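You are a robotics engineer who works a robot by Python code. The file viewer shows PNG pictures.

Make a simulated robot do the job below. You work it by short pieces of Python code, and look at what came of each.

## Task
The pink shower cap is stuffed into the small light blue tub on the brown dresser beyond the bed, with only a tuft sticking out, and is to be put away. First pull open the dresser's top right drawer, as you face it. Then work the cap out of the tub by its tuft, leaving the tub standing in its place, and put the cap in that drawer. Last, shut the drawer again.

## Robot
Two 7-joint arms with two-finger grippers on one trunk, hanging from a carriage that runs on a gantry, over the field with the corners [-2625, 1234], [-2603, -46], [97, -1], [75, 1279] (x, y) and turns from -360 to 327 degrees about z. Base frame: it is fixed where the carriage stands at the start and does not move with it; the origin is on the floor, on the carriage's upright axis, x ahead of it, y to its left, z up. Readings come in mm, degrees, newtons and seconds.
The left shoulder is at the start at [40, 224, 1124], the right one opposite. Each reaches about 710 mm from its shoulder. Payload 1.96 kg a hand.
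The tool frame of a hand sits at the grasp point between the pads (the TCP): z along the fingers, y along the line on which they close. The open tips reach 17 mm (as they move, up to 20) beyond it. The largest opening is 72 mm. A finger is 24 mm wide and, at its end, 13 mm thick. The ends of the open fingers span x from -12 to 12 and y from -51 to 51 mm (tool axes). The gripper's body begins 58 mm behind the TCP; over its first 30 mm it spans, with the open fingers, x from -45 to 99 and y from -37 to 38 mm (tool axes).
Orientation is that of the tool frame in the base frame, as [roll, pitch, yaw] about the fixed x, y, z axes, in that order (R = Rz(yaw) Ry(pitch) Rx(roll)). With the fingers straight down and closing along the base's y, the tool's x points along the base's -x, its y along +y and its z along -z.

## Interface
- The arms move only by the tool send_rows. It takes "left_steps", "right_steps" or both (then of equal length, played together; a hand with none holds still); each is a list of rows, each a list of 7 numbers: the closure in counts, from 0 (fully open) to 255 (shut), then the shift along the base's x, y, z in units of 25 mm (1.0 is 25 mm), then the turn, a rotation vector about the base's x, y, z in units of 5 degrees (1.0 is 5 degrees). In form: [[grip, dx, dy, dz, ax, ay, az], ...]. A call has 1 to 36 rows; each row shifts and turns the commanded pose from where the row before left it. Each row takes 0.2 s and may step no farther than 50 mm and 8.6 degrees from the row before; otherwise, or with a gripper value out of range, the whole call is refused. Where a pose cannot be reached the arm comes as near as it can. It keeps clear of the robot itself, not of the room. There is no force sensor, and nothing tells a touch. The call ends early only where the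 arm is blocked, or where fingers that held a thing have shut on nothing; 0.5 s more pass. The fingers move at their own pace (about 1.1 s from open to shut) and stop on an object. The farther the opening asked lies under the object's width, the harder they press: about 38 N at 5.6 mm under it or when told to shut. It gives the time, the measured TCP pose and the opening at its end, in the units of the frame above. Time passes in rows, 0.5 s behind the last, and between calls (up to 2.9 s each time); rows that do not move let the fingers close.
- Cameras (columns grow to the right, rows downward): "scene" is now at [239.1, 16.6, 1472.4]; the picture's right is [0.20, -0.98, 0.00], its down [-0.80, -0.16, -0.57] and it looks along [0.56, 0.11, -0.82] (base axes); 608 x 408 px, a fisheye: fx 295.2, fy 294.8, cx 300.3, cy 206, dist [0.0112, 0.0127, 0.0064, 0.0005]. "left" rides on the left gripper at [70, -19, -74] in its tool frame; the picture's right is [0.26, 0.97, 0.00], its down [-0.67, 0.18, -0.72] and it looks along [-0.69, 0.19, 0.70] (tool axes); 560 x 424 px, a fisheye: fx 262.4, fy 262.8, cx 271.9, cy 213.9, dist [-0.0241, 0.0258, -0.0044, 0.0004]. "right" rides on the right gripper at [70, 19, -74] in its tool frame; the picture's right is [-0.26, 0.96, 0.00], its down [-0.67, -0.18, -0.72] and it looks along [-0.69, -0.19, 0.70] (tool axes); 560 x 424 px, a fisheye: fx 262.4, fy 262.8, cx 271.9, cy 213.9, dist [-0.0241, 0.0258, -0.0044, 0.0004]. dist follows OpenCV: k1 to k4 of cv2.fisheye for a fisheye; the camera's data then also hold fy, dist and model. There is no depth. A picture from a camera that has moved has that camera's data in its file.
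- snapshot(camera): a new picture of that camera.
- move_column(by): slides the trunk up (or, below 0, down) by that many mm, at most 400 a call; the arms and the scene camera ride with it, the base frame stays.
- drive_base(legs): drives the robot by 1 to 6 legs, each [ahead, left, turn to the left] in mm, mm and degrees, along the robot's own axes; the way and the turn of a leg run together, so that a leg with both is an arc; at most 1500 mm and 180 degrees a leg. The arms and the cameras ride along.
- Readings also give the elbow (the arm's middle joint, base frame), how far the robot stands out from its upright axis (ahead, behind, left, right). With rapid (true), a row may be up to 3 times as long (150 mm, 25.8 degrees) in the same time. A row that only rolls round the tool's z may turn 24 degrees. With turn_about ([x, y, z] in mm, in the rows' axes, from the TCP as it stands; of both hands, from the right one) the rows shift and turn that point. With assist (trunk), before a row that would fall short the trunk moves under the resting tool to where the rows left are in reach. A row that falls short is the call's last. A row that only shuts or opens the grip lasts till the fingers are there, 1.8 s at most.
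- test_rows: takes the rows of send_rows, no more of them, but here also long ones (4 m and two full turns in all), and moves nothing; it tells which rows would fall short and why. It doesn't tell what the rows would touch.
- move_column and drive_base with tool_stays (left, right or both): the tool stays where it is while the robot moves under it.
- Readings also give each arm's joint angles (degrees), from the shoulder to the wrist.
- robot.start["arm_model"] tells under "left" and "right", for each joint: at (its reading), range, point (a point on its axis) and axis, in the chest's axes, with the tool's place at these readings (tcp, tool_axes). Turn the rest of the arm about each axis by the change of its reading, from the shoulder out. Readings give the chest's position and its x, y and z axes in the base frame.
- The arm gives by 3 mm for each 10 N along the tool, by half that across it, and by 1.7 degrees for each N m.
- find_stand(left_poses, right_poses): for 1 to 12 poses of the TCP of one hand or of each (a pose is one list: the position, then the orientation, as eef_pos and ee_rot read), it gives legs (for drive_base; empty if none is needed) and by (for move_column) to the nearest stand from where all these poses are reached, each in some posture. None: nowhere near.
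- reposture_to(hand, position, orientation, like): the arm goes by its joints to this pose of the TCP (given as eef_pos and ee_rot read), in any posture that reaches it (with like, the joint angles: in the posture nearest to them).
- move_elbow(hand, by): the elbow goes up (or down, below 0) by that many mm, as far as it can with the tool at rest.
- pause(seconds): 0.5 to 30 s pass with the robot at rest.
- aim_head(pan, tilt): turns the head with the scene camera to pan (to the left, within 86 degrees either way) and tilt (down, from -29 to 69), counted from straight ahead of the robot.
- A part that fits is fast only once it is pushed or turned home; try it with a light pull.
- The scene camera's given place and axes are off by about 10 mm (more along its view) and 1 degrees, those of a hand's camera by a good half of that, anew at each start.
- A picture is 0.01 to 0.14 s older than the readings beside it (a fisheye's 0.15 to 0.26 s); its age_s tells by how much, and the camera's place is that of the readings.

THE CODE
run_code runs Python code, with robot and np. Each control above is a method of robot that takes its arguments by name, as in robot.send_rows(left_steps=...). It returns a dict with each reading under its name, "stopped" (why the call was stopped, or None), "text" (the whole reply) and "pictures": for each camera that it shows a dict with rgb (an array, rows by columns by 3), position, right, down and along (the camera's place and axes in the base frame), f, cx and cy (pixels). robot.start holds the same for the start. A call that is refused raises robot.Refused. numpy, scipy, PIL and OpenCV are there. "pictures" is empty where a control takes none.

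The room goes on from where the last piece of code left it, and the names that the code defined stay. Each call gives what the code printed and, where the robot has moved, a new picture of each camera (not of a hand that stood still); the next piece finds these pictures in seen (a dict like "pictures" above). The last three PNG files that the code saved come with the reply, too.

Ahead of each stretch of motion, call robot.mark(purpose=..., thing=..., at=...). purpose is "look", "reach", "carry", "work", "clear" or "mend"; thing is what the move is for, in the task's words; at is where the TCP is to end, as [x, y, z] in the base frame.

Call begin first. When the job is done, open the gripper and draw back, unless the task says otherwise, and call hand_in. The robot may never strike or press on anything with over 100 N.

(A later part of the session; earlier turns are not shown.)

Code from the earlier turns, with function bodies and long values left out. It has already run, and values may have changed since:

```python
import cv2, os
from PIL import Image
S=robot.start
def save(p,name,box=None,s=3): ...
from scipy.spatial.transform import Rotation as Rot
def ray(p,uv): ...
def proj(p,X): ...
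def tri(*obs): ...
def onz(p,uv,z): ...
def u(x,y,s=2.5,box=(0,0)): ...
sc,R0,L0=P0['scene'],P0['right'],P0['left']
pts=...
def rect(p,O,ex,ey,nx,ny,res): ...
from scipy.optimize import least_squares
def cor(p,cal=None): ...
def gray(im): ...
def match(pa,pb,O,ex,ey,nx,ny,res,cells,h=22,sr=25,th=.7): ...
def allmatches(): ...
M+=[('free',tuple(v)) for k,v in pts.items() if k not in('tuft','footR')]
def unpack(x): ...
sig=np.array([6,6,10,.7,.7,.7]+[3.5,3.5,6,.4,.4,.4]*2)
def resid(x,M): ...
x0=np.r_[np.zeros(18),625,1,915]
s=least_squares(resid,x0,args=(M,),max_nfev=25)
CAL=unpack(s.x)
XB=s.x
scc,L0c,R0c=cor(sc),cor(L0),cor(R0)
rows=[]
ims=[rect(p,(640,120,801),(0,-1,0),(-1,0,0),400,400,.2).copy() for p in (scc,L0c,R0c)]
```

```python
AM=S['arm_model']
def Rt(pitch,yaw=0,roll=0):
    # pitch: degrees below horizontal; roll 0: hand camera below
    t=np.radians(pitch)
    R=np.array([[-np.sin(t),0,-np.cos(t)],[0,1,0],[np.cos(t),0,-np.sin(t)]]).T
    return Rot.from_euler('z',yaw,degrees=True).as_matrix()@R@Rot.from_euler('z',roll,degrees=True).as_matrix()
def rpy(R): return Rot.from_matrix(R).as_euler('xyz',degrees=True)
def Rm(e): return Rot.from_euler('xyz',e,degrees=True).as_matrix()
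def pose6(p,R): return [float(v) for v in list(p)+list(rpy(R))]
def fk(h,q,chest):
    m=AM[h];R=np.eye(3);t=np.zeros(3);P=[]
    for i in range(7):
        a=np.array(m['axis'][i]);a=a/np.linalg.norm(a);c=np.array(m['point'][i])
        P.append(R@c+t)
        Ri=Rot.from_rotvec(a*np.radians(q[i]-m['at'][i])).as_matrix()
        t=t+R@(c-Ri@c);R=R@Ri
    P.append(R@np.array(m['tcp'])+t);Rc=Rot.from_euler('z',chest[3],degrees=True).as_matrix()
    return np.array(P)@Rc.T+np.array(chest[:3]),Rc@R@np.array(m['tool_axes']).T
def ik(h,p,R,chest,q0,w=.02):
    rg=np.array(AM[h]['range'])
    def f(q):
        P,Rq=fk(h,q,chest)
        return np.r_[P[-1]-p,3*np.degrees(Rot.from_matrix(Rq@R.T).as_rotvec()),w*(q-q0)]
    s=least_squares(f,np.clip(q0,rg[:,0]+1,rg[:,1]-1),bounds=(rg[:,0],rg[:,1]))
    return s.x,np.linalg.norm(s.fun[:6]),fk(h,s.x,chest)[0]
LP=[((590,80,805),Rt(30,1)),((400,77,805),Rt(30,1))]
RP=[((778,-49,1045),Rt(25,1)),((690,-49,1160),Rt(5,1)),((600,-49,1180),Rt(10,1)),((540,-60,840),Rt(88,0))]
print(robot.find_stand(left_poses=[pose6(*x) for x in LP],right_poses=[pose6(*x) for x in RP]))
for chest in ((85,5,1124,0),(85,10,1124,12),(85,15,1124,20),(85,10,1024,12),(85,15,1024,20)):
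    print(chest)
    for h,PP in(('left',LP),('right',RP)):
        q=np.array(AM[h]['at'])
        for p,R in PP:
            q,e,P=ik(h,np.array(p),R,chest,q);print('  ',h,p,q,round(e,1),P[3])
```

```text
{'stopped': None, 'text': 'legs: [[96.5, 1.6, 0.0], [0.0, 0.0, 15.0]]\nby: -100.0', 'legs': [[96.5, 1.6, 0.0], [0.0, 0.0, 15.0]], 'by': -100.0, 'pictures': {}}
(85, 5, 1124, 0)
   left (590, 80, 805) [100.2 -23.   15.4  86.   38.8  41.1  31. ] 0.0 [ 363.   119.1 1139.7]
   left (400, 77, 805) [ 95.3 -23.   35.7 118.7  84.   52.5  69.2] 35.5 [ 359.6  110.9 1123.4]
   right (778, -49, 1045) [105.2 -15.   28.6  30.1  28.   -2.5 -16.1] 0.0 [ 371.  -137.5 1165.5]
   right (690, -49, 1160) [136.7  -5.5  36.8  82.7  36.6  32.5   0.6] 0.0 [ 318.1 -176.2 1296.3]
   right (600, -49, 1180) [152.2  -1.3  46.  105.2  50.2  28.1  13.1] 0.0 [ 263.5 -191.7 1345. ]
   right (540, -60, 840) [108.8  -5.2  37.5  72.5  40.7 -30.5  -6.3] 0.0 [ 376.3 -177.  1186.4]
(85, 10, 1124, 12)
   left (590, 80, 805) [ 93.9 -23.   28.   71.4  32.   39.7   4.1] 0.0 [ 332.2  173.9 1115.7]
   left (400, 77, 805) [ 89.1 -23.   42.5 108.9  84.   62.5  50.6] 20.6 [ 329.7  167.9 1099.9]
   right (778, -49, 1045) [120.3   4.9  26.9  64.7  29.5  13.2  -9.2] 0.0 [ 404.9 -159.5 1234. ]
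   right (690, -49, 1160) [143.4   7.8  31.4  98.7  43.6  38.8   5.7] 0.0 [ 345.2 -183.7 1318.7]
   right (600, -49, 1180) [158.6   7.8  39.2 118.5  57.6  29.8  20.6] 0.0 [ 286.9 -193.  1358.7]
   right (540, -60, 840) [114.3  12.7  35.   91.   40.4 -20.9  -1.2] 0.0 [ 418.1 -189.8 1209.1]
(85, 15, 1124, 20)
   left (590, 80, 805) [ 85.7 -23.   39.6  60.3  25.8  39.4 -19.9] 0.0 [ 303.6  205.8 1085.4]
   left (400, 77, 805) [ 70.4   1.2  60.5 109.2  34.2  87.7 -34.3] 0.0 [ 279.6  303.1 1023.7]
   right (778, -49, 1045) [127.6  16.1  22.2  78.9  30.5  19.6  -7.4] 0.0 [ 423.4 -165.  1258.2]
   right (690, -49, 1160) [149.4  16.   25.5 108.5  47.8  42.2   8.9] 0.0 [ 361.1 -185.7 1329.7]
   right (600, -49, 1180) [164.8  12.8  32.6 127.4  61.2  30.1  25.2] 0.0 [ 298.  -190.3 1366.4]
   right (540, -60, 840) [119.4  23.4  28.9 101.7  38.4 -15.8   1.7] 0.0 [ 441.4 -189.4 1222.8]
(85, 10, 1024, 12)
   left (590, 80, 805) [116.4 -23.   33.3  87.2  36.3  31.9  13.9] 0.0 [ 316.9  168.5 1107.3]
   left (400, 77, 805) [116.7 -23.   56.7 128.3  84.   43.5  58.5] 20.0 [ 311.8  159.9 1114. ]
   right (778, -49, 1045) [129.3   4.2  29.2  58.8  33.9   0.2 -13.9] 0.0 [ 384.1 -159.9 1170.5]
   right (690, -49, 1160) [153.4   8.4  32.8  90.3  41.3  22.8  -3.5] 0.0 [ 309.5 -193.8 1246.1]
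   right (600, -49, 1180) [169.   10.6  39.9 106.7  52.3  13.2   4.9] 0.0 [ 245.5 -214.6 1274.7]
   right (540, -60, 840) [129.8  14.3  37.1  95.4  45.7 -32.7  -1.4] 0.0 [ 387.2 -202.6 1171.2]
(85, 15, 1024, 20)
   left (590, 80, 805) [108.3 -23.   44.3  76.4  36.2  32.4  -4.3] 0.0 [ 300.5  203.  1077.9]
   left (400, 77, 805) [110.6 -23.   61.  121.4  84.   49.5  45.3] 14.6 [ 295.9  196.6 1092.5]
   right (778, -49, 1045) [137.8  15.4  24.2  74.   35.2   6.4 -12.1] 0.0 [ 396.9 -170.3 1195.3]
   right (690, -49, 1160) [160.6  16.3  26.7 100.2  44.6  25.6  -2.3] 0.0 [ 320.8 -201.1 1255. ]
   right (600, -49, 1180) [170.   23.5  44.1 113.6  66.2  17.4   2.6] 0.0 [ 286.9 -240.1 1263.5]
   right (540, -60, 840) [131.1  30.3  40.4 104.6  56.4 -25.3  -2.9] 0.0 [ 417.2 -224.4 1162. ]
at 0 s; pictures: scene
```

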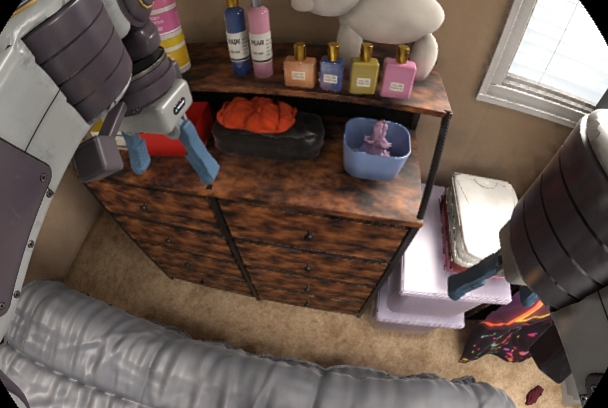

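```python
for chest in ((88,3,1124,0),(88,6,1124,6),(88,10,1124,12)):
  for pit,yaw in ((40,1),(50,1),(40,-10),(45,-12),(50,-10),(40,-18)):
    q=np.array(AM['left']['at']);o=[]
    for p in ((590,80,807),(490,78,807),(390,76,807)):
        q,e,P=ik('left',np.array(p),Rt(pit,yaw),chest,q);o.append((q.round(),round(e,1)))
    print(chest,pit,yaw,o[0],o[2],P[3].round())
```

```text
(88, 3, 1124, 0) 40 1 (array([107., -23.,  13.,  89.,  28.,  29.,  27.]), np.float64(0.0)) (array([ 97., -23.,  40., 123.,  84.,  47.,  70.]), np.float64(16.7)) [ 362.  107. 1133.]
(88, 3, 1124, 0) 50 1 (array([110., -20.,  14.,  87.,  21.,  16.,  21.]), np.float64(0.0)) (array([104., -23.,  41., 125.,  73.,  41.,  63.]), np.float64(0.0)) [ 359.  107. 1158.]
(88, 3, 1124, 0) 40 -10 (array([108., -16.,  13.,  92.,  14.,  35.,   8.]), np.float64(0.0)) (array([ 96., -23.,  35., 126.,  84.,  58.,  67.]), np.float64(9.6)) [ 363.  109. 1127.]
(88, 3, 1124, 0) 45 -12 (array([109., -14.,  13.,  92.,  10.,  28.,   3.]), np.float64(0.0)) (array([100., -23.,  36., 128.,  76.,  56.,  61.]), np.float64(0.1)) [ 362.  109. 1143.]
(88, 3, 1124, 0) 50 -10 (array([110., -14.,  14.,  90.,  12.,  20.,   5.]), np.float64(0.0)) (array([108., -23.,  36., 129.,  60.,  49.,  51.]), np.float64(0.0)) [ 357.  109. 1174.]
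(88, 3, 1124, 0) 40 -18 (array([107., -10.,  12.,  93.,   2.,  36.,  -9.]), np.float64(0.0)) (array([ 86.,  20.,  44., 131.,  20.,  81., -36.]), np.float64(0.1)) [ 377.  297. 1087.]
(88, 6, 1124, 6) 40 1 (array([104., -23.,  20.,  81.,  29.,  27.,  17.]), np.float64(0.0)) (array([ 95., -23.,  43., 119.,  84.,  50.,  61.]), np.float64(11.6)) [ 349.  137. 1126.]
(88, 6, 1124, 6) 50 1 (array([107., -23.,  18.,  79.,  23.,  12.,  15.]), np.float64(0.0)) (array([104., -23.,  44., 121.,  69.,  41.,  52.]), np.float64(0.0)) [ 346.  137. 1160.]
(88, 6, 1124, 6) 40 -10 (array([106., -21.,  14.,  85.,  13.,  30.,   6.]), np.float64(0.0)) (array([ 94., -23.,  39., 122.,  84.,  60.,  58.]), np.float64(1.3)) [ 350.  139. 1121.]
(88, 6, 1124, 6) 45 -12 (array([107., -19.,  14.,  84.,  10.,  23.,   1.]), np.float64(0.0)) (array([104., -23.,  38., 125.,  63.,  55.,  43.]), np.float64(0.0)) [ 347.  139. 1159.]
(88, 6, 1124, 6) 50 -10 (array([108., -20.,  15.,  82.,  12.,  15.,   3.]), np.float64(0.0)) (array([110., -23.,  38., 125.,  53.,  47.,  38.]), np.float64(0.0)) [ 343.  139. 1182.]
(88, 6, 1124, 6) 40 -18 (array([105., -15.,  14.,  86.,   2.,  30., -10.]), np.float64(0.0)) (array([ 87.,  11.,  48., 127.,  38.,  75., -20.]), np.float64(0.1)) [ 358.  289. 1094.]
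(88, 10, 1124, 12) 40 1 (array([ 99., -23.,  28.,  72.,  31.,  26.,   4.]), np.float64(0.0)) (array([ 92., -23.,  47., 114.,  84.,  53.,  50.]), np.float64(6.4)) [ 333.  167. 1115.]
(88, 10, 1124, 12) 50 1 (array([101., -23.,  28.,  69.,  29.,  11.,   2.]), np.float64(0.0)) (array([103., -23.,  47., 116.,  66.,  41.,  41.]), np.float64(0.0)) [ 331.  166. 1157.]
(88, 10, 1124, 12) 40 -10 (array([103., -23.,  19.,  77.,  14.,  26.,  -2.]), np.float64(0.0)) (array([ 97., -23.,  42., 119.,  71.,  60.,  40.]), np.float64(0.0)) [ 334.  168. 1133.]
(88, 10, 1124, 12) 45 -12 (array([104., -23.,  18.,  76.,  11.,  18.,  -4.]), np.float64(0.0)) (array([106., -23.,  40., 121.,  53.,  54.,  28.]), np.float64(0.0)) [ 330.  168. 1166.]
(88, 10, 1124, 12) 50 -10 (array([104., -23.,  20.,  73.,  14.,  10.,  -3.]), np.float64(0.0)) (array([110., -23.,  40., 121.,  48.,  45.,  26.]), np.float64(0.0)) [ 327.  167. 1182.]
(88, 10, 1124, 12) 40 -18 (array([103., -21.,  15.,  78.,   2.,  25., -11.]), np.float64(0.0)) (array([100., -12.,  39., 123.,  42.,  66.,   5.]), np.float64(0.0)) [ 341.  218. 1146.]
at 0 s; pictures: none, as the robot has not moved
```

```python
robot.mark(purpose="reach",thing="top right drawer's knob",at=[591,80,806])
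st=robot.drive_base(legs=[[89,0,11]])
print(st['text'])
```

```text
t: 1.4
left_eef_pos: [441.7, 273.6, 1272.6]
left_ee_rot: [180.0, 0.0, -169.2]
left_finger_gap: 72.0
left_joint angles: [164.3, -5.6, 3.4, 63.2, 23.0, -101.6, -17.8]
left_elbow: [187.6, 226.5, 1363.8]
right_eef_pos: [448.3, -72.7, 1234.3]
right_ee_rot: [180.0, 0.1, -169.1]
right_finger_gap: 72.0
right_joint angles: [169.6, -8.2, 22.8, 76.5, 78.5, -93.5, -54.6]
right_elbow: [230.6, -142.4, 1372.5]
trunk travel left (down, up): [-447.0, 393.0]
robot x, y, heading: [91.4, 8.6, 10.7]
stands out: [441.0, 94.0, 278.0, 280.0]
chest position: [89.6, 9.1, 1124.5]
chest axes: [[0.9824, 0.1867, 0.0003], [-0.1867, 0.9824, 0.0], [-0.0003, -0.0001, 1.0]]
head pan, tilt: [11.3, 55.0]
at 1 s; pictures: scene, right, left
```

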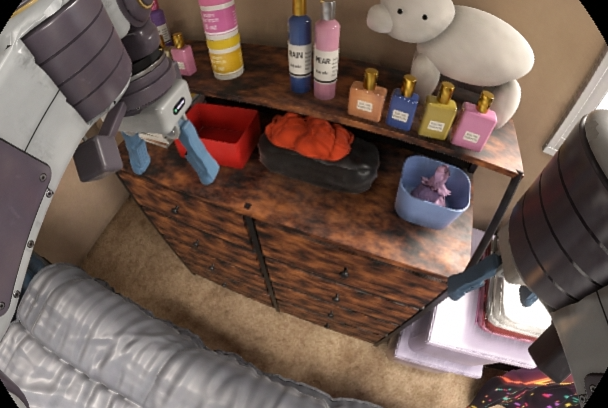

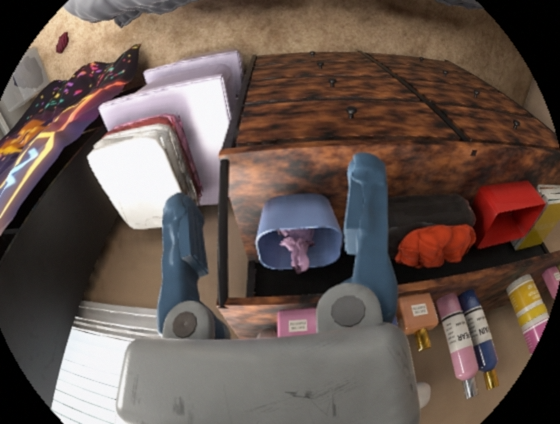

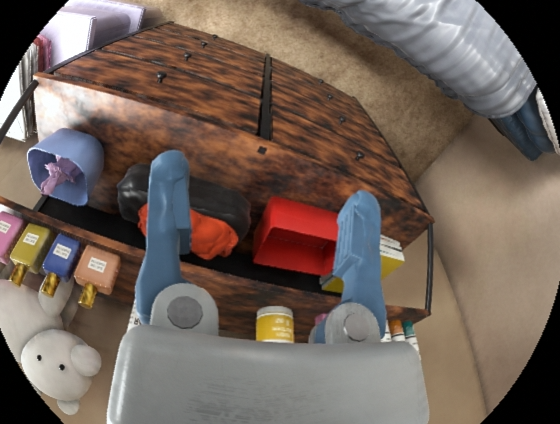

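```python
def grab():
    o={}
    for k,p in seen.items():
        p=dict(p);p['cam']=k;o[k]=p
    return o
P1=grab()
def view(p,X,half=40,n=400,up=(0,0,1),marks=(),gam=1):
    q=cor(p);d=np.array(X,float)-q['position'];d/=np.linalg.norm(d)
    ex=np.cross(d,up);ex/=np.linalg.norm(ex);ey=np.cross(d,ex);res=2*half/n
    im=rect(q,np.array(X)-half*ex-half*ey,ex,ey,n,n,res).copy()
    im=(255*(im/255.)**gam).astype(np.uint8)
    for m in marks:
        v=np.array(m)-q['position'];v=v*((np.array(X)-q['position'])@d)/(v@d)+q['position']-X
        cv2.drawMarker(im,(int((v@ex+half)/res),int((v@ey+half)/res)),(0,255,0),0,10,1)
    return im
def vuv(p,X,xy,half=40,n=400,up=(0,0,1)):
    q=cor(p);d=np.array(X,float)-q['position'];d/=np.linalg.norm(d)
    ex=np.cross(d,up);ex/=np.linalg.norm(ex);ey=np.cross(d,ex);res=2*half/n
    return q,proj(q,np.array(X)+(xy[0]*res-half)*ex+(xy[1]*res-half)*ey)[0]
KN=np.array([598.5,80.5,801])
Image.fromarray(np.hstack([view(P1[k],KN,marks=[KN],gam=.6) for k in('scene','left','right')])).save('a.png')
TC=np.array([775,-49,1010])
Image.fromarray(np.hstack([view(P1[k],TC,110,550,marks=[(780,-49,1062)]) for k in('scene','left','right')])).save('b.png')
from scipy.spatial.transform import Slerp
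from scipy.interpolate import CubicSpline,PchipInterpolator
def cur(h): return np.array(st[h+'_eef_pos'],float),Rm(st[h+'_ee_rot'])
def G(mm): return float(np.clip(round(255*(1-mm/72)),0,255))
def torows(P,Rs,g):
    rows=[]
    for i in range(1,len(P)):
        rv=np.degrees(Rot.from_matrix(Rs[i]@Rs[i-1].T).as_rotvec())
        rows.append([float(g[i] if np.ndim(g) else g)]+list(map(float,(P[i]-P[i-1])/25))+list(map(float,rv/5)))
    return rows
def path(W,n,ease=.25):
    P=np.array([w[0] for w in W],float);R=Rot.from_matrix([w[1] for w in W])
    d=np.hypot(np.linalg.norm(np.diff(P,axis=0),axis=1),3*np.degrees((R[1:]*R[:-1].inv()).magnitude()))
    s=np.r_[0,np.cumsum(d)];s/=s[-1]
    t=(np.arange(n)+.5)/n;v=np.minimum(1,np.minimum(t,1-t)/ease+.15) if ease else np.ones(n)
    ss=np.clip(np.r_[0,np.cumsum(v)]/v.sum(),0,1)
    return PchipInterpolator(s,P)(ss),Slerp(s,R)(ss).as_matrix()
RK=Rt(40,-7)
grasp=np.array([592,81.3,806.5]);pre=grasp-55*RK[:,2]
NX=np.array([np.cos(np.radians(1)),np.sin(np.radians(1)),0])
Pp,Rp=path([cur('left'),(pre,RK)],18)
rows=torows(Pp,Rp,G(50))
r2=torows(*path([(pre,RK),(grasp,RK)],3),G(50))+torows(*path([(grasp,RK),(grasp-200*NX,RK)],10),255)
print(np.abs(np.array(rows)).max(0))
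print(robot.test_rows(left_steps=rows+r2)['text'])
```

```text
[78.   0.3  0.5  1.2  0.   0.7  0.2]
every row is in reach
at 1 s; pictures: scene, a.png, b.png
```

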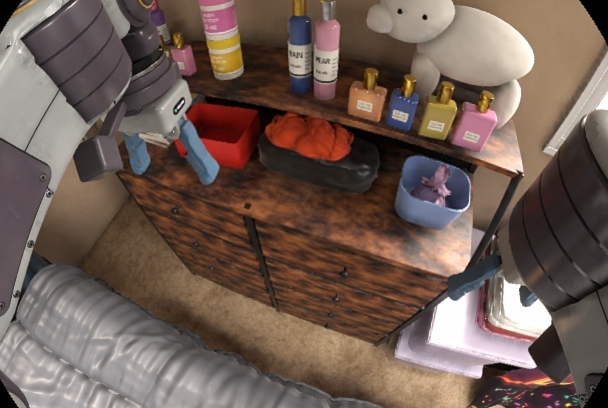

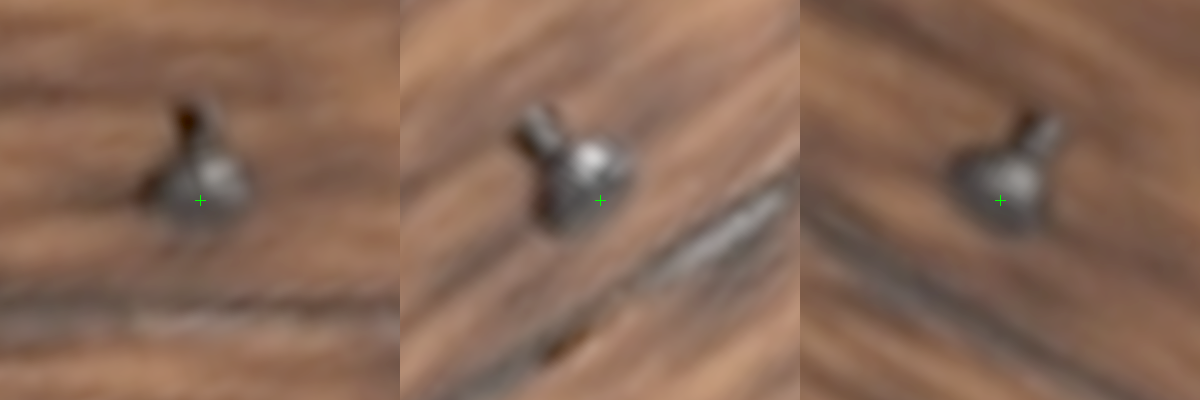

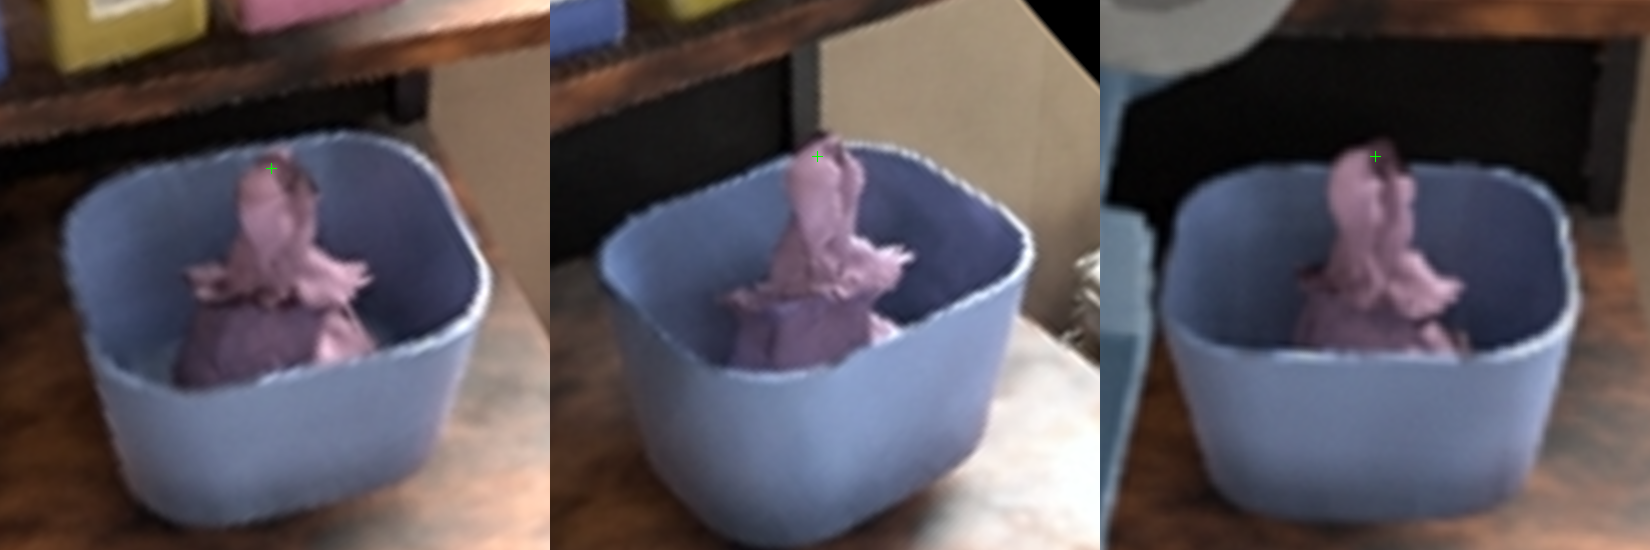

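```python
def show(st,h=('left','right')):
    print('t',st['t'],'stopped',st['stopped'],'chest',st['chest position'])
    for k in h: print(k,st[k+'_eef_pos'],st[k+'_ee_rot'],st[k+'_finger_gap'],st[k+'_joint angles'],st[k+'_elbow'])
robot.mark(purpose="reach",thing="top right drawer's knob",at=grasp.tolist())
rows=torows(*path([cur('left'),(pre,RK)],15),G(50))
st=robot.send_rows(left_steps=rows);print(st['text']);print(pre,rpy(RK))
```

```text
t: 5.1
left_eef_pos: [550.2, 87.8, 842.1]
left_ee_rot: [-179.9, 50.0, 173.2]
left_finger_gap: 49.9
left_joint angles: [108.6, -10.9, 35.8, 95.6, 28.3, 36.5, -3.8]
left_elbow: [344.2, 216.6, 1182.4]
right_eef_pos: [448.5, -72.6, 1234.1]
right_ee_rot: [180.0, 0.1, -169.1]
right_finger_gap: 72.0
right_joint angles: [169.6, -8.2, 22.8, 76.5, 78.7, -93.4, -54.7]
right_elbow: [230.6, -142.4, 1372.5]
left joints allow a turn about the tool's z of: [180.0, -360.0]
trunk travel left (down, up): [-447.0, 393.0]
robot x, y, heading: [91.8, 8.6, 10.7]
stands out: [500.0, 94.0, 282.0, 280.0]
chest position: [89.7, 9.0, 1124.6]
chest axes: [[0.9823, 0.1871, 0.0], [-0.1871, 0.9823, 0.0], [0.0, 0.0, 1.0]]
head pan, tilt: [11.3, 55.0]
[550.2  86.4 841.9] [-180.   50.  173.]
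at 5 s; pictures: scene, left
```

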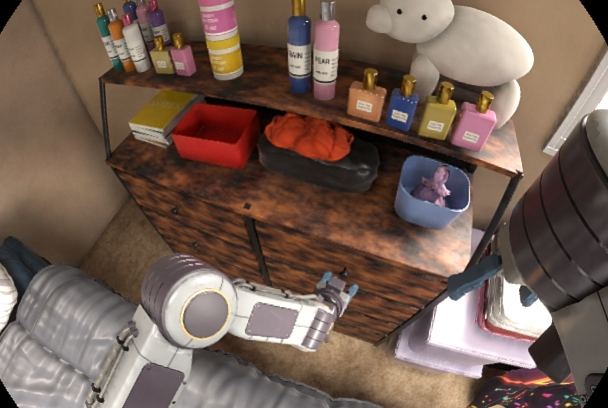

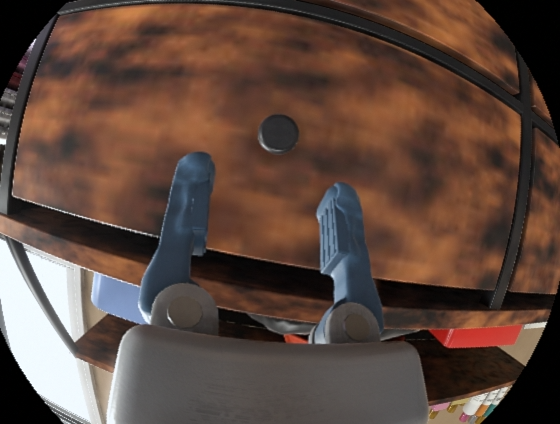

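```python
P2=grab()
save(P2['left'],'a.png',(160,90,400,290),5)
save(P2['scene'],'b.png',(305,250,375,320),12)
o=[vuv(P1['scene'],KN,(196,190)),vuv(P1['left'],KN,(184,187)),vuv(P1['right'],KN,(199,190)),(cor(P2['left']),(278,133))]
print(tri(*o));print(tri(o[0],o[3]),tri(o[1],o[3]),tri(o[2],o[3]))
q=cor(P2['left']);p,R=cur('left')
print('cam in tool',R.T@(q['position']-p), 'tcp px',proj(q,p),proj(P2['left'],p))
im=cv2.resize(P2['left']['rgb'][90:290,160:400],None,fx=5,fy=5,interpolation=cv2.INTER_CUBIC)
for qq,c in((q,(0,255,0)),(P2['left'],(255,255,0))):
  for s_ in(-25,25):
    for v in ((0,s_,0),(0,s_,19),(11,s_,0),(-11,s_,0)):
        a=(proj(qq,p+R@np.array(v))[0]-(160,90)+.5)*5;cv2.drawMarker(im,tuple(int(x) for x in a),c,0,10,1)
Image.fromarray(im).save('a.png')
```

```text
(array([601.2,  81.4, 800.9]), array([0.5, 1.4, 1. , 0.6]))
(array([600.7,  81.1, 801. ]), array([0.3, 0.3])) (array([603. ,  81. , 800.4]), array([0.2, 0.2])) (array([600.1,  81.3, 801.3]), array([0.5, 0.5]))
cam in tool [ 70.9 -24.2 -75.2] tcp px [[283.8 208.7]] [[274.2 212.1]]
at 5 s; pictures: b.png, a.png
```

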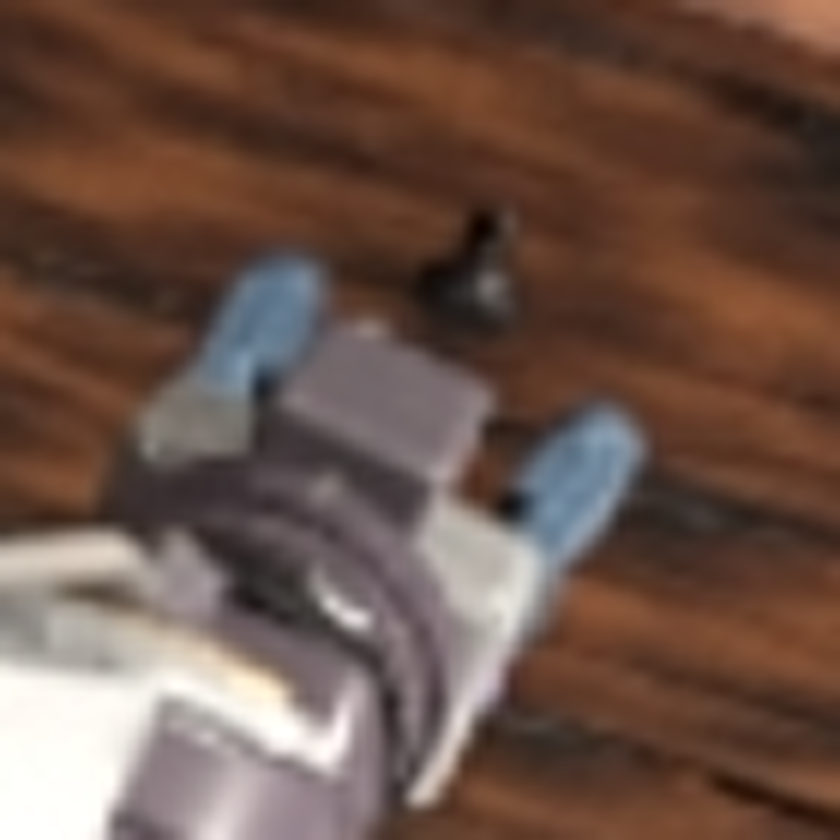

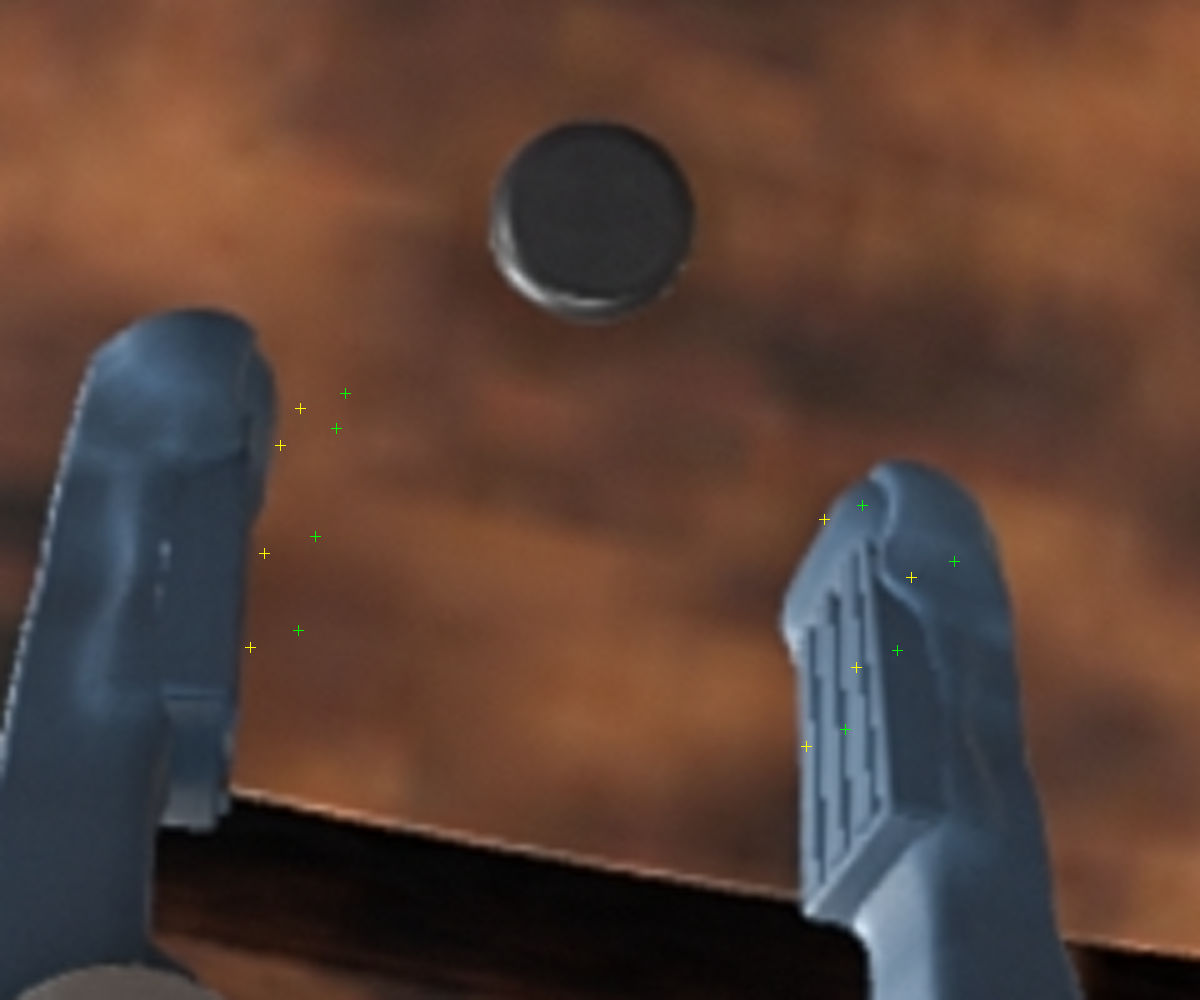

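```python
M2=list(M)
def pairm(pa,pb,front=True,top=True,floor=True):
    M=[]
    if front:
        cells=[(int((1000-y)/2),int((1100-z)/2)) for y in (-100,-10,160,250,480,700) for z in (830,750,600,400)]
        M+=[('front',x) for x in match(pa,pb,(600,1000,1100),(np.sin(np.radians(1)),-1,0),(0,0,-1),700,620,2,cells,sr=10)]
    if top:
        cells=[(int((600-y)/1.3),int((1000-x)/1.3)) for y in range(-130,450,50) for x in (675,)]
        M+=[('top',x) for x in match(pa,pb,(1000,600,921),(0,-1,0),(-1,0,0),700,350,1.3,cells,th=.75,sr=10)]
    if floor:
        cells=[(int((1200-y)/2),int((900-x)/2)) for y in range(-650,1000,120) for x in (510,)]
        M+=[('floor',x) for x in match(pa,pb,(900,1200,0),(0,-1,0),(-1,0,0),1100,450,2,cells,th=.55,sr=10)]
    return M
M2=M[::2]
for a,b in ((P1['scene'],sc),(P1['left'],L0),(P1['right'],R0),(P1['left'],P1['right'])):
    m=pairm(a,b);print(len(m));M2+=m
for b in (R0,L0):
    m=pairm(P2['left'],b,True,False,False);print(len(m));M2+=m
kobs=((P1['scene'],o[0][1]),(P1['left'],o[1][1]),(P1['right'],o[2][1]),(P2['left'],np.array((278,133.5))))
M2.append(('free',kobs))
def toolpose(p):
    sg=-1 if p['cam']=='left' else 1
    Mt=np.array([[-.2625*sg,.965,0],[-.674,-.183*sg,-.716],[-.691,-.188*sg,.698]]).T
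    U_,_,Vt=np.linalg.svd(np.stack([p['right'],p['down'],p['along']],1)@Mt.T);R=U_@Vt
    return p['position']-R@np.array([70,19*sg,-74]),R
print(toolpose(P2['left'])[0],toolpose(L0)[0],toolpose(R0)[0],toolpose(P1['right'])[0])
pads=[(u(872,545,5,(160,90)),25),(u(893,815,5,(160,90)),25),(u(801,640,5,(160,90)),25),(u(803,908,5,(160,90)),25),(u(250,540,5,(160,90)),-25),(u(238,700,5,(160,90)),-25)]
pT,RT=toolpose(P2['left'])
def extra(x):
    cal=unpack(x);q=cor(P2['left'],cal);ys=[]
    for (uv,y),xx in zip(pads,(9,9,-9,-9,0,0)):
        o_,d=ray(q,uv);o_=RT.T@(o_-pT);d=RT.T@d;ys.append((o_+d*(xx-o_[0])/d[0])[1])
    qs=cor(P2['scene'],cal)
    a=proj(qs,pT+RT@np.array([0,0,19.]))[0]-np.array(u(450,333,12,(305,250)))
    return np.r_[(np.mean(ys[:4])+np.mean(ys[4:]))/2/.4,a/1.]
print(extra(XB))
s=least_squares(lambda x:np.r_[resid(x,M2)[:-18]*.5,x[:18]/sig,extra(x)],XB,max_nfev=12);np.set_printoptions(precision=2)
print(s.x,s.cost,len(s.fun),extra(s.x));print(np.sqrt(np.diag(np.linalg.inv(s.jac.T@s.jac))))
CAL=unpack(s.x);XB=s.x;np.set_printoptions(precision=1)
print('knob',tri(*[(cor(p),uv) for p,uv in kobs]))
for k,v in pts.items(): print(k,*tri(*[(cor(p),uv) for p,uv in v]))
```

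```text
47
34
42
37
6
7
[549.   86.5 840.6] [ 395.3  195.8 1270.9] [ 337.  -147.5 1235.3] [ 448.4  -73.1 1233.6]
[-11.2  -3.5   5.7]
[ -4.92   9.33  -3.33  -0.11  -1.05   0.44   0.47  -3.68  -6.4   -0.45   0.12   0.69   2.4   -8.17  -2.71  -0.26  -0.11   0.47 609.94   0.49 916.53] 74.357841428979 1279 [ 0.39 -0.35  2.41]
[1.3  1.7  1.58 0.1  0.09 0.09 0.38 1.32 0.82 0.08 0.06 0.09 1.27 1.35 1.52 0.09 0.09 0.09 0.75 0.09 1.49]
knob (array([592.2,  85.6, 796.7]), array([0.4, 0.6, 0.7, 0.9]))
knob [593.1  85.8 797.1] [0.6 0.5 1. ]
knob2 [592.   86.9 591.3] [2.4 0.6 2.7]
knobL [587.7 599.4 801. ] [1.4 1.1 2.3]
topFR [ 612.  -179.6  914.3] [2.  1.7 0.9]
square [620.4 343.  916.8] [0.8 0.8 1. ]
shelfFR [ 728.2 -178.2 1145.7] [0.5 0.5]
tuft [ 771.9  -47.2 1058.3] [0.4 0.4]
footR [ 615.4 -165.2   14.7] [3.5 1.3 2.6]
pinklabel [ 731.3  -58.1 1178.4] [0.1 0.1]
yellabel [ 733.7    5.5 1174.3] [0.9 1.3 1.4]
at 5 s; pictures: none, as the robot has not moved
```

```python
grasp=np.array([586.5,86.3,802.])
st=robot.send_rows(left_steps=torows(*path([((549.8,86.9,841.4),RK),(grasp,RK)],4),G(42)));show(st)
```

```text
t 6.3 stopped None chest [89.7, 9.1, 1124.6]
left [588.3, 85.5, 802.9] [-179.9, 50.0, 173.2] 42.0 [97.6, -11.7, 33.1, 78.8, 22.1, 32.0, -13.4] [351.2, 219.0, 1136.0]
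right [448.5, -72.5, 1234.2] [180.0, 0.1, -169.1] 72.0 [169.6, -8.2, 22.8, 76.4, 78.7, -93.4, -54.7] [230.6, -142.4, 1372.5]
at 6 s; pictures: scene, left
```

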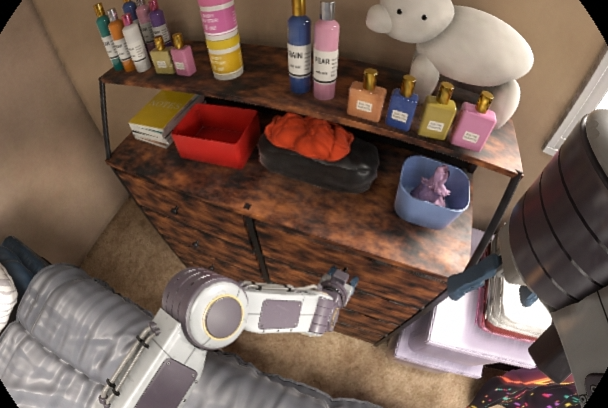

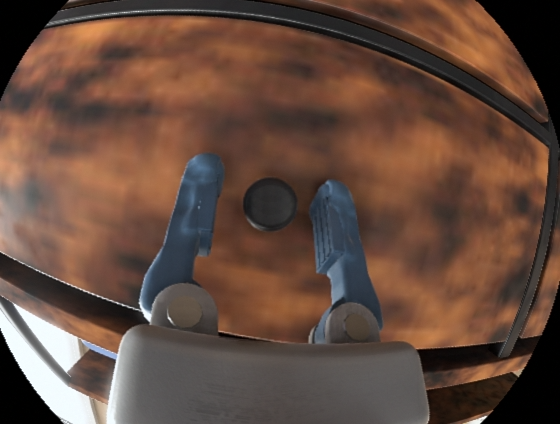

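```python
P3=grab()
save(P3['left'],'a.png',(180,130,380,290),6)
p,R=toolpose(P3['left']);print(p)
q=cor(P3['left']);q2=cor(P2['left'])
X=tri(*([(cor(p_),uv) for p_,uv in kobs]+[(q,(270,204.5))]));print(X,R.T@(X[0]-p))
for x in (588,592,596,600):
    K=np.array([x,85.6,797]);print(x,np.linalg.norm(K-q2['position'])*41/262.4,np.linalg.norm(K-q['position'])*53.5/262.4)
```

```text
[585.7  86.3 801.6]
(array([592. ,  85.6, 797.2]), array([0.4, 0.6, 0.5, 1.1, 0.5])) [-0.6  0.1  7.7]
588 23.775083213359064 22.813740304175287
592 24.38446488253591 23.626845396915506
596 24.99461788891973 24.44011333402227
600 25.60548709200013 25.25352838271653
at 6 s; pictures: a.png
```

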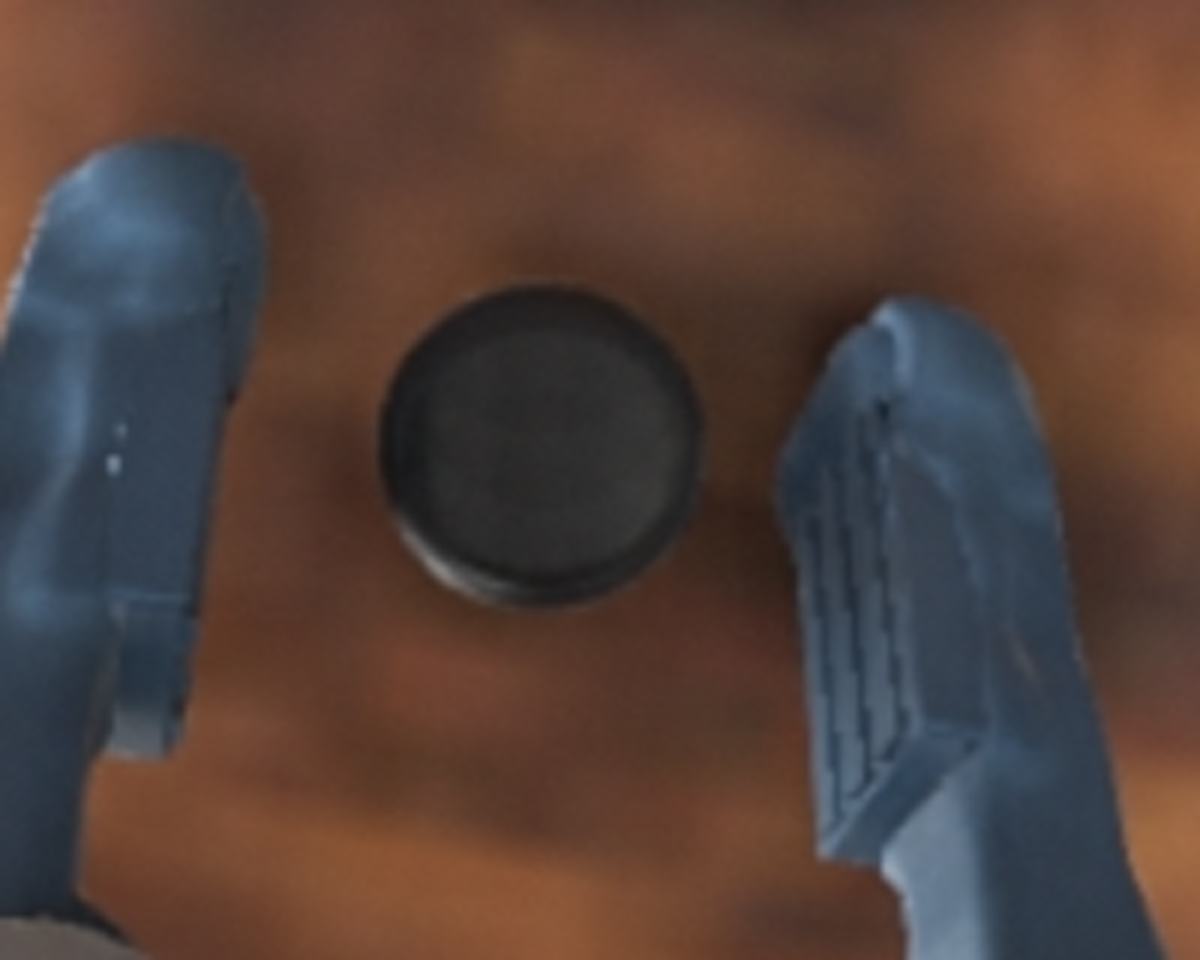

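```python
print('back',onz(cor(sc),u(628,247,7,(325,95)),917))
st=robot.send_rows(left_steps=[[255,0,0,0,0,0,0]]);show(st,['left'])
```

```text
back [ 941.5 -174.2  917. ]
t 7.5 stopped None chest [89.8, 9.4, 1124.6]
left [587.3, 86.7, 803.0] [180.0, 50.0, 173.0] 22.1 [97.6, -11.7, 33.0, 78.8, 21.8, 32.0, -13.6] [351.2, 219.0, 1136.0]
at 8 s; pictures: scene, left
```

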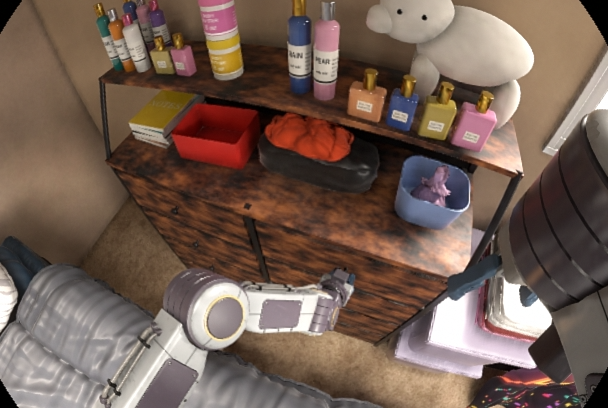

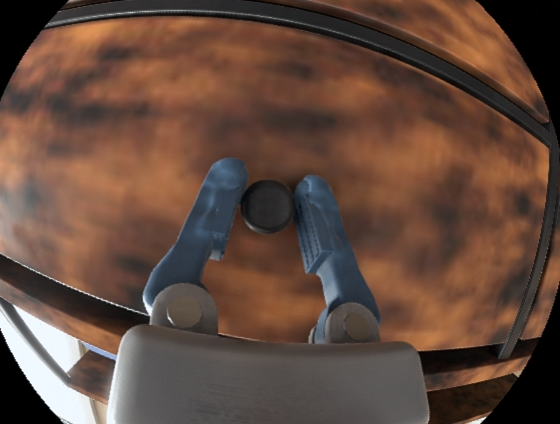

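```python
P4=grab()
NX=np.array([np.cos(np.radians(.8)),np.sin(np.radians(.8)),0])
opened=grasp-185*NX
rows=torows(*path([(grasp,RK),(opened,RK)],12,.35),255)
t=robot.test_rows(left_steps=rows)['text'];print(t)
if 'every row' in t:
    robot.mark(purpose="work",thing="top right drawer",at=opened.tolist())
    st=robot.send_rows(left_steps=rows);show(st)
```

```text
every row is in reach
t 10.5 stopped None chest [90.1, 7.1, 1123.8]
left [404.6, 83.7, 803.3] [-179.6, 50.2, 173.2] 21.6 [85.7, -7.4, 51.9, 115.7, 78.9, 67.5, 27.8] [347.5, 229.6, 1089.6]
right [448.8, -73.1, 1234.2] [180.0, 0.1, -169.1] 72.0 [169.5, -8.1, 22.9, 76.5, 78.8, -93.3, -54.8] [233.0, -142.5, 1371.3]
at 11 s; pictures: scene, left
```

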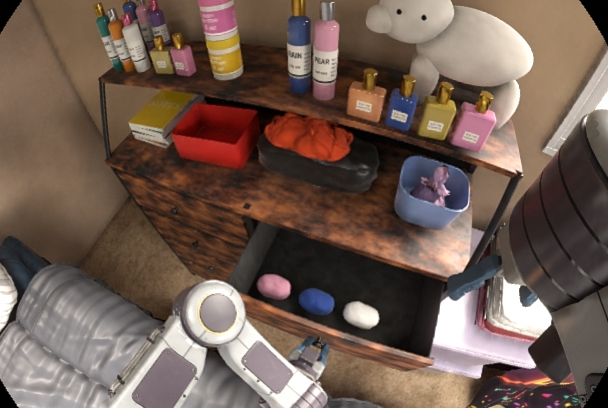

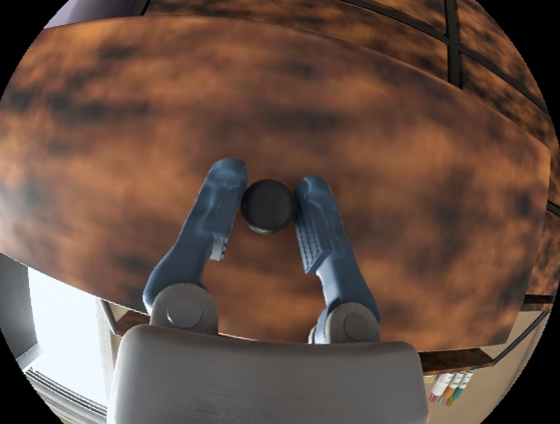

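```python
P5=grab()
def snap(c):
    p=dict(robot.snapshot(camera=c)['pictures'][c]);p['cam']=c;return p
P5['right']=snap('right')
def gridrect(p,O,ex,ey,nx,ny,res,step=50,gam=1):
    im=rect(cor(p),O,ex,ey,nx,ny,res).copy();im=(255*(im/255.)**gam).astype(np.uint8)
    ia=int(np.argmax(np.abs(ex)));ja=int(np.argmax(np.abs(ey)));ov=im.copy()
    for i in np.arange(0,nx*res,step):
        cv2.line(ov,(int(i/res),0),(int(i/res),ny),(0,255,0),1);cv2.putText(im,'%d'%(O[ia]+i*ex[ia]),(int(i/res)+2,12),0,.4,(255,255,0))
    for j in np.arange(0,ny*res,step):
        cv2.line(ov,(0,int(j/res)),(nx,int(j/res)),(0,255,0),1);cv2.putText(im,'%d'%(O[ja]+j*ey[ja]),(2,int(j/res)-2),0,.4,(255,255,0))
    return cv2.addWeighted(im,.75,ov,.25,0)
Image.fromarray(np.vstack([np.hstack([gridrect(P5[k],(800,400,z),(0,-1,0),(-1,0,0),650,450,1,gam=.6) for k in('scene','right')]) for z in(715,895)])).save('a.png')
Image.fromarray(np.vstack([np.hstack([gridrect(p,(770,60,1100),(0,-1,0),(0,0,-1),550,500,.4,20) for p in pp]) for pp in((P5['scene'],P1['left'],P5['right']),(sc,L0,R0))])).save('b.png')
save(P5['right'],'c.png',s=2.5)
```

```text
at 11 s; pictures: a.png, b.png, c.png
```

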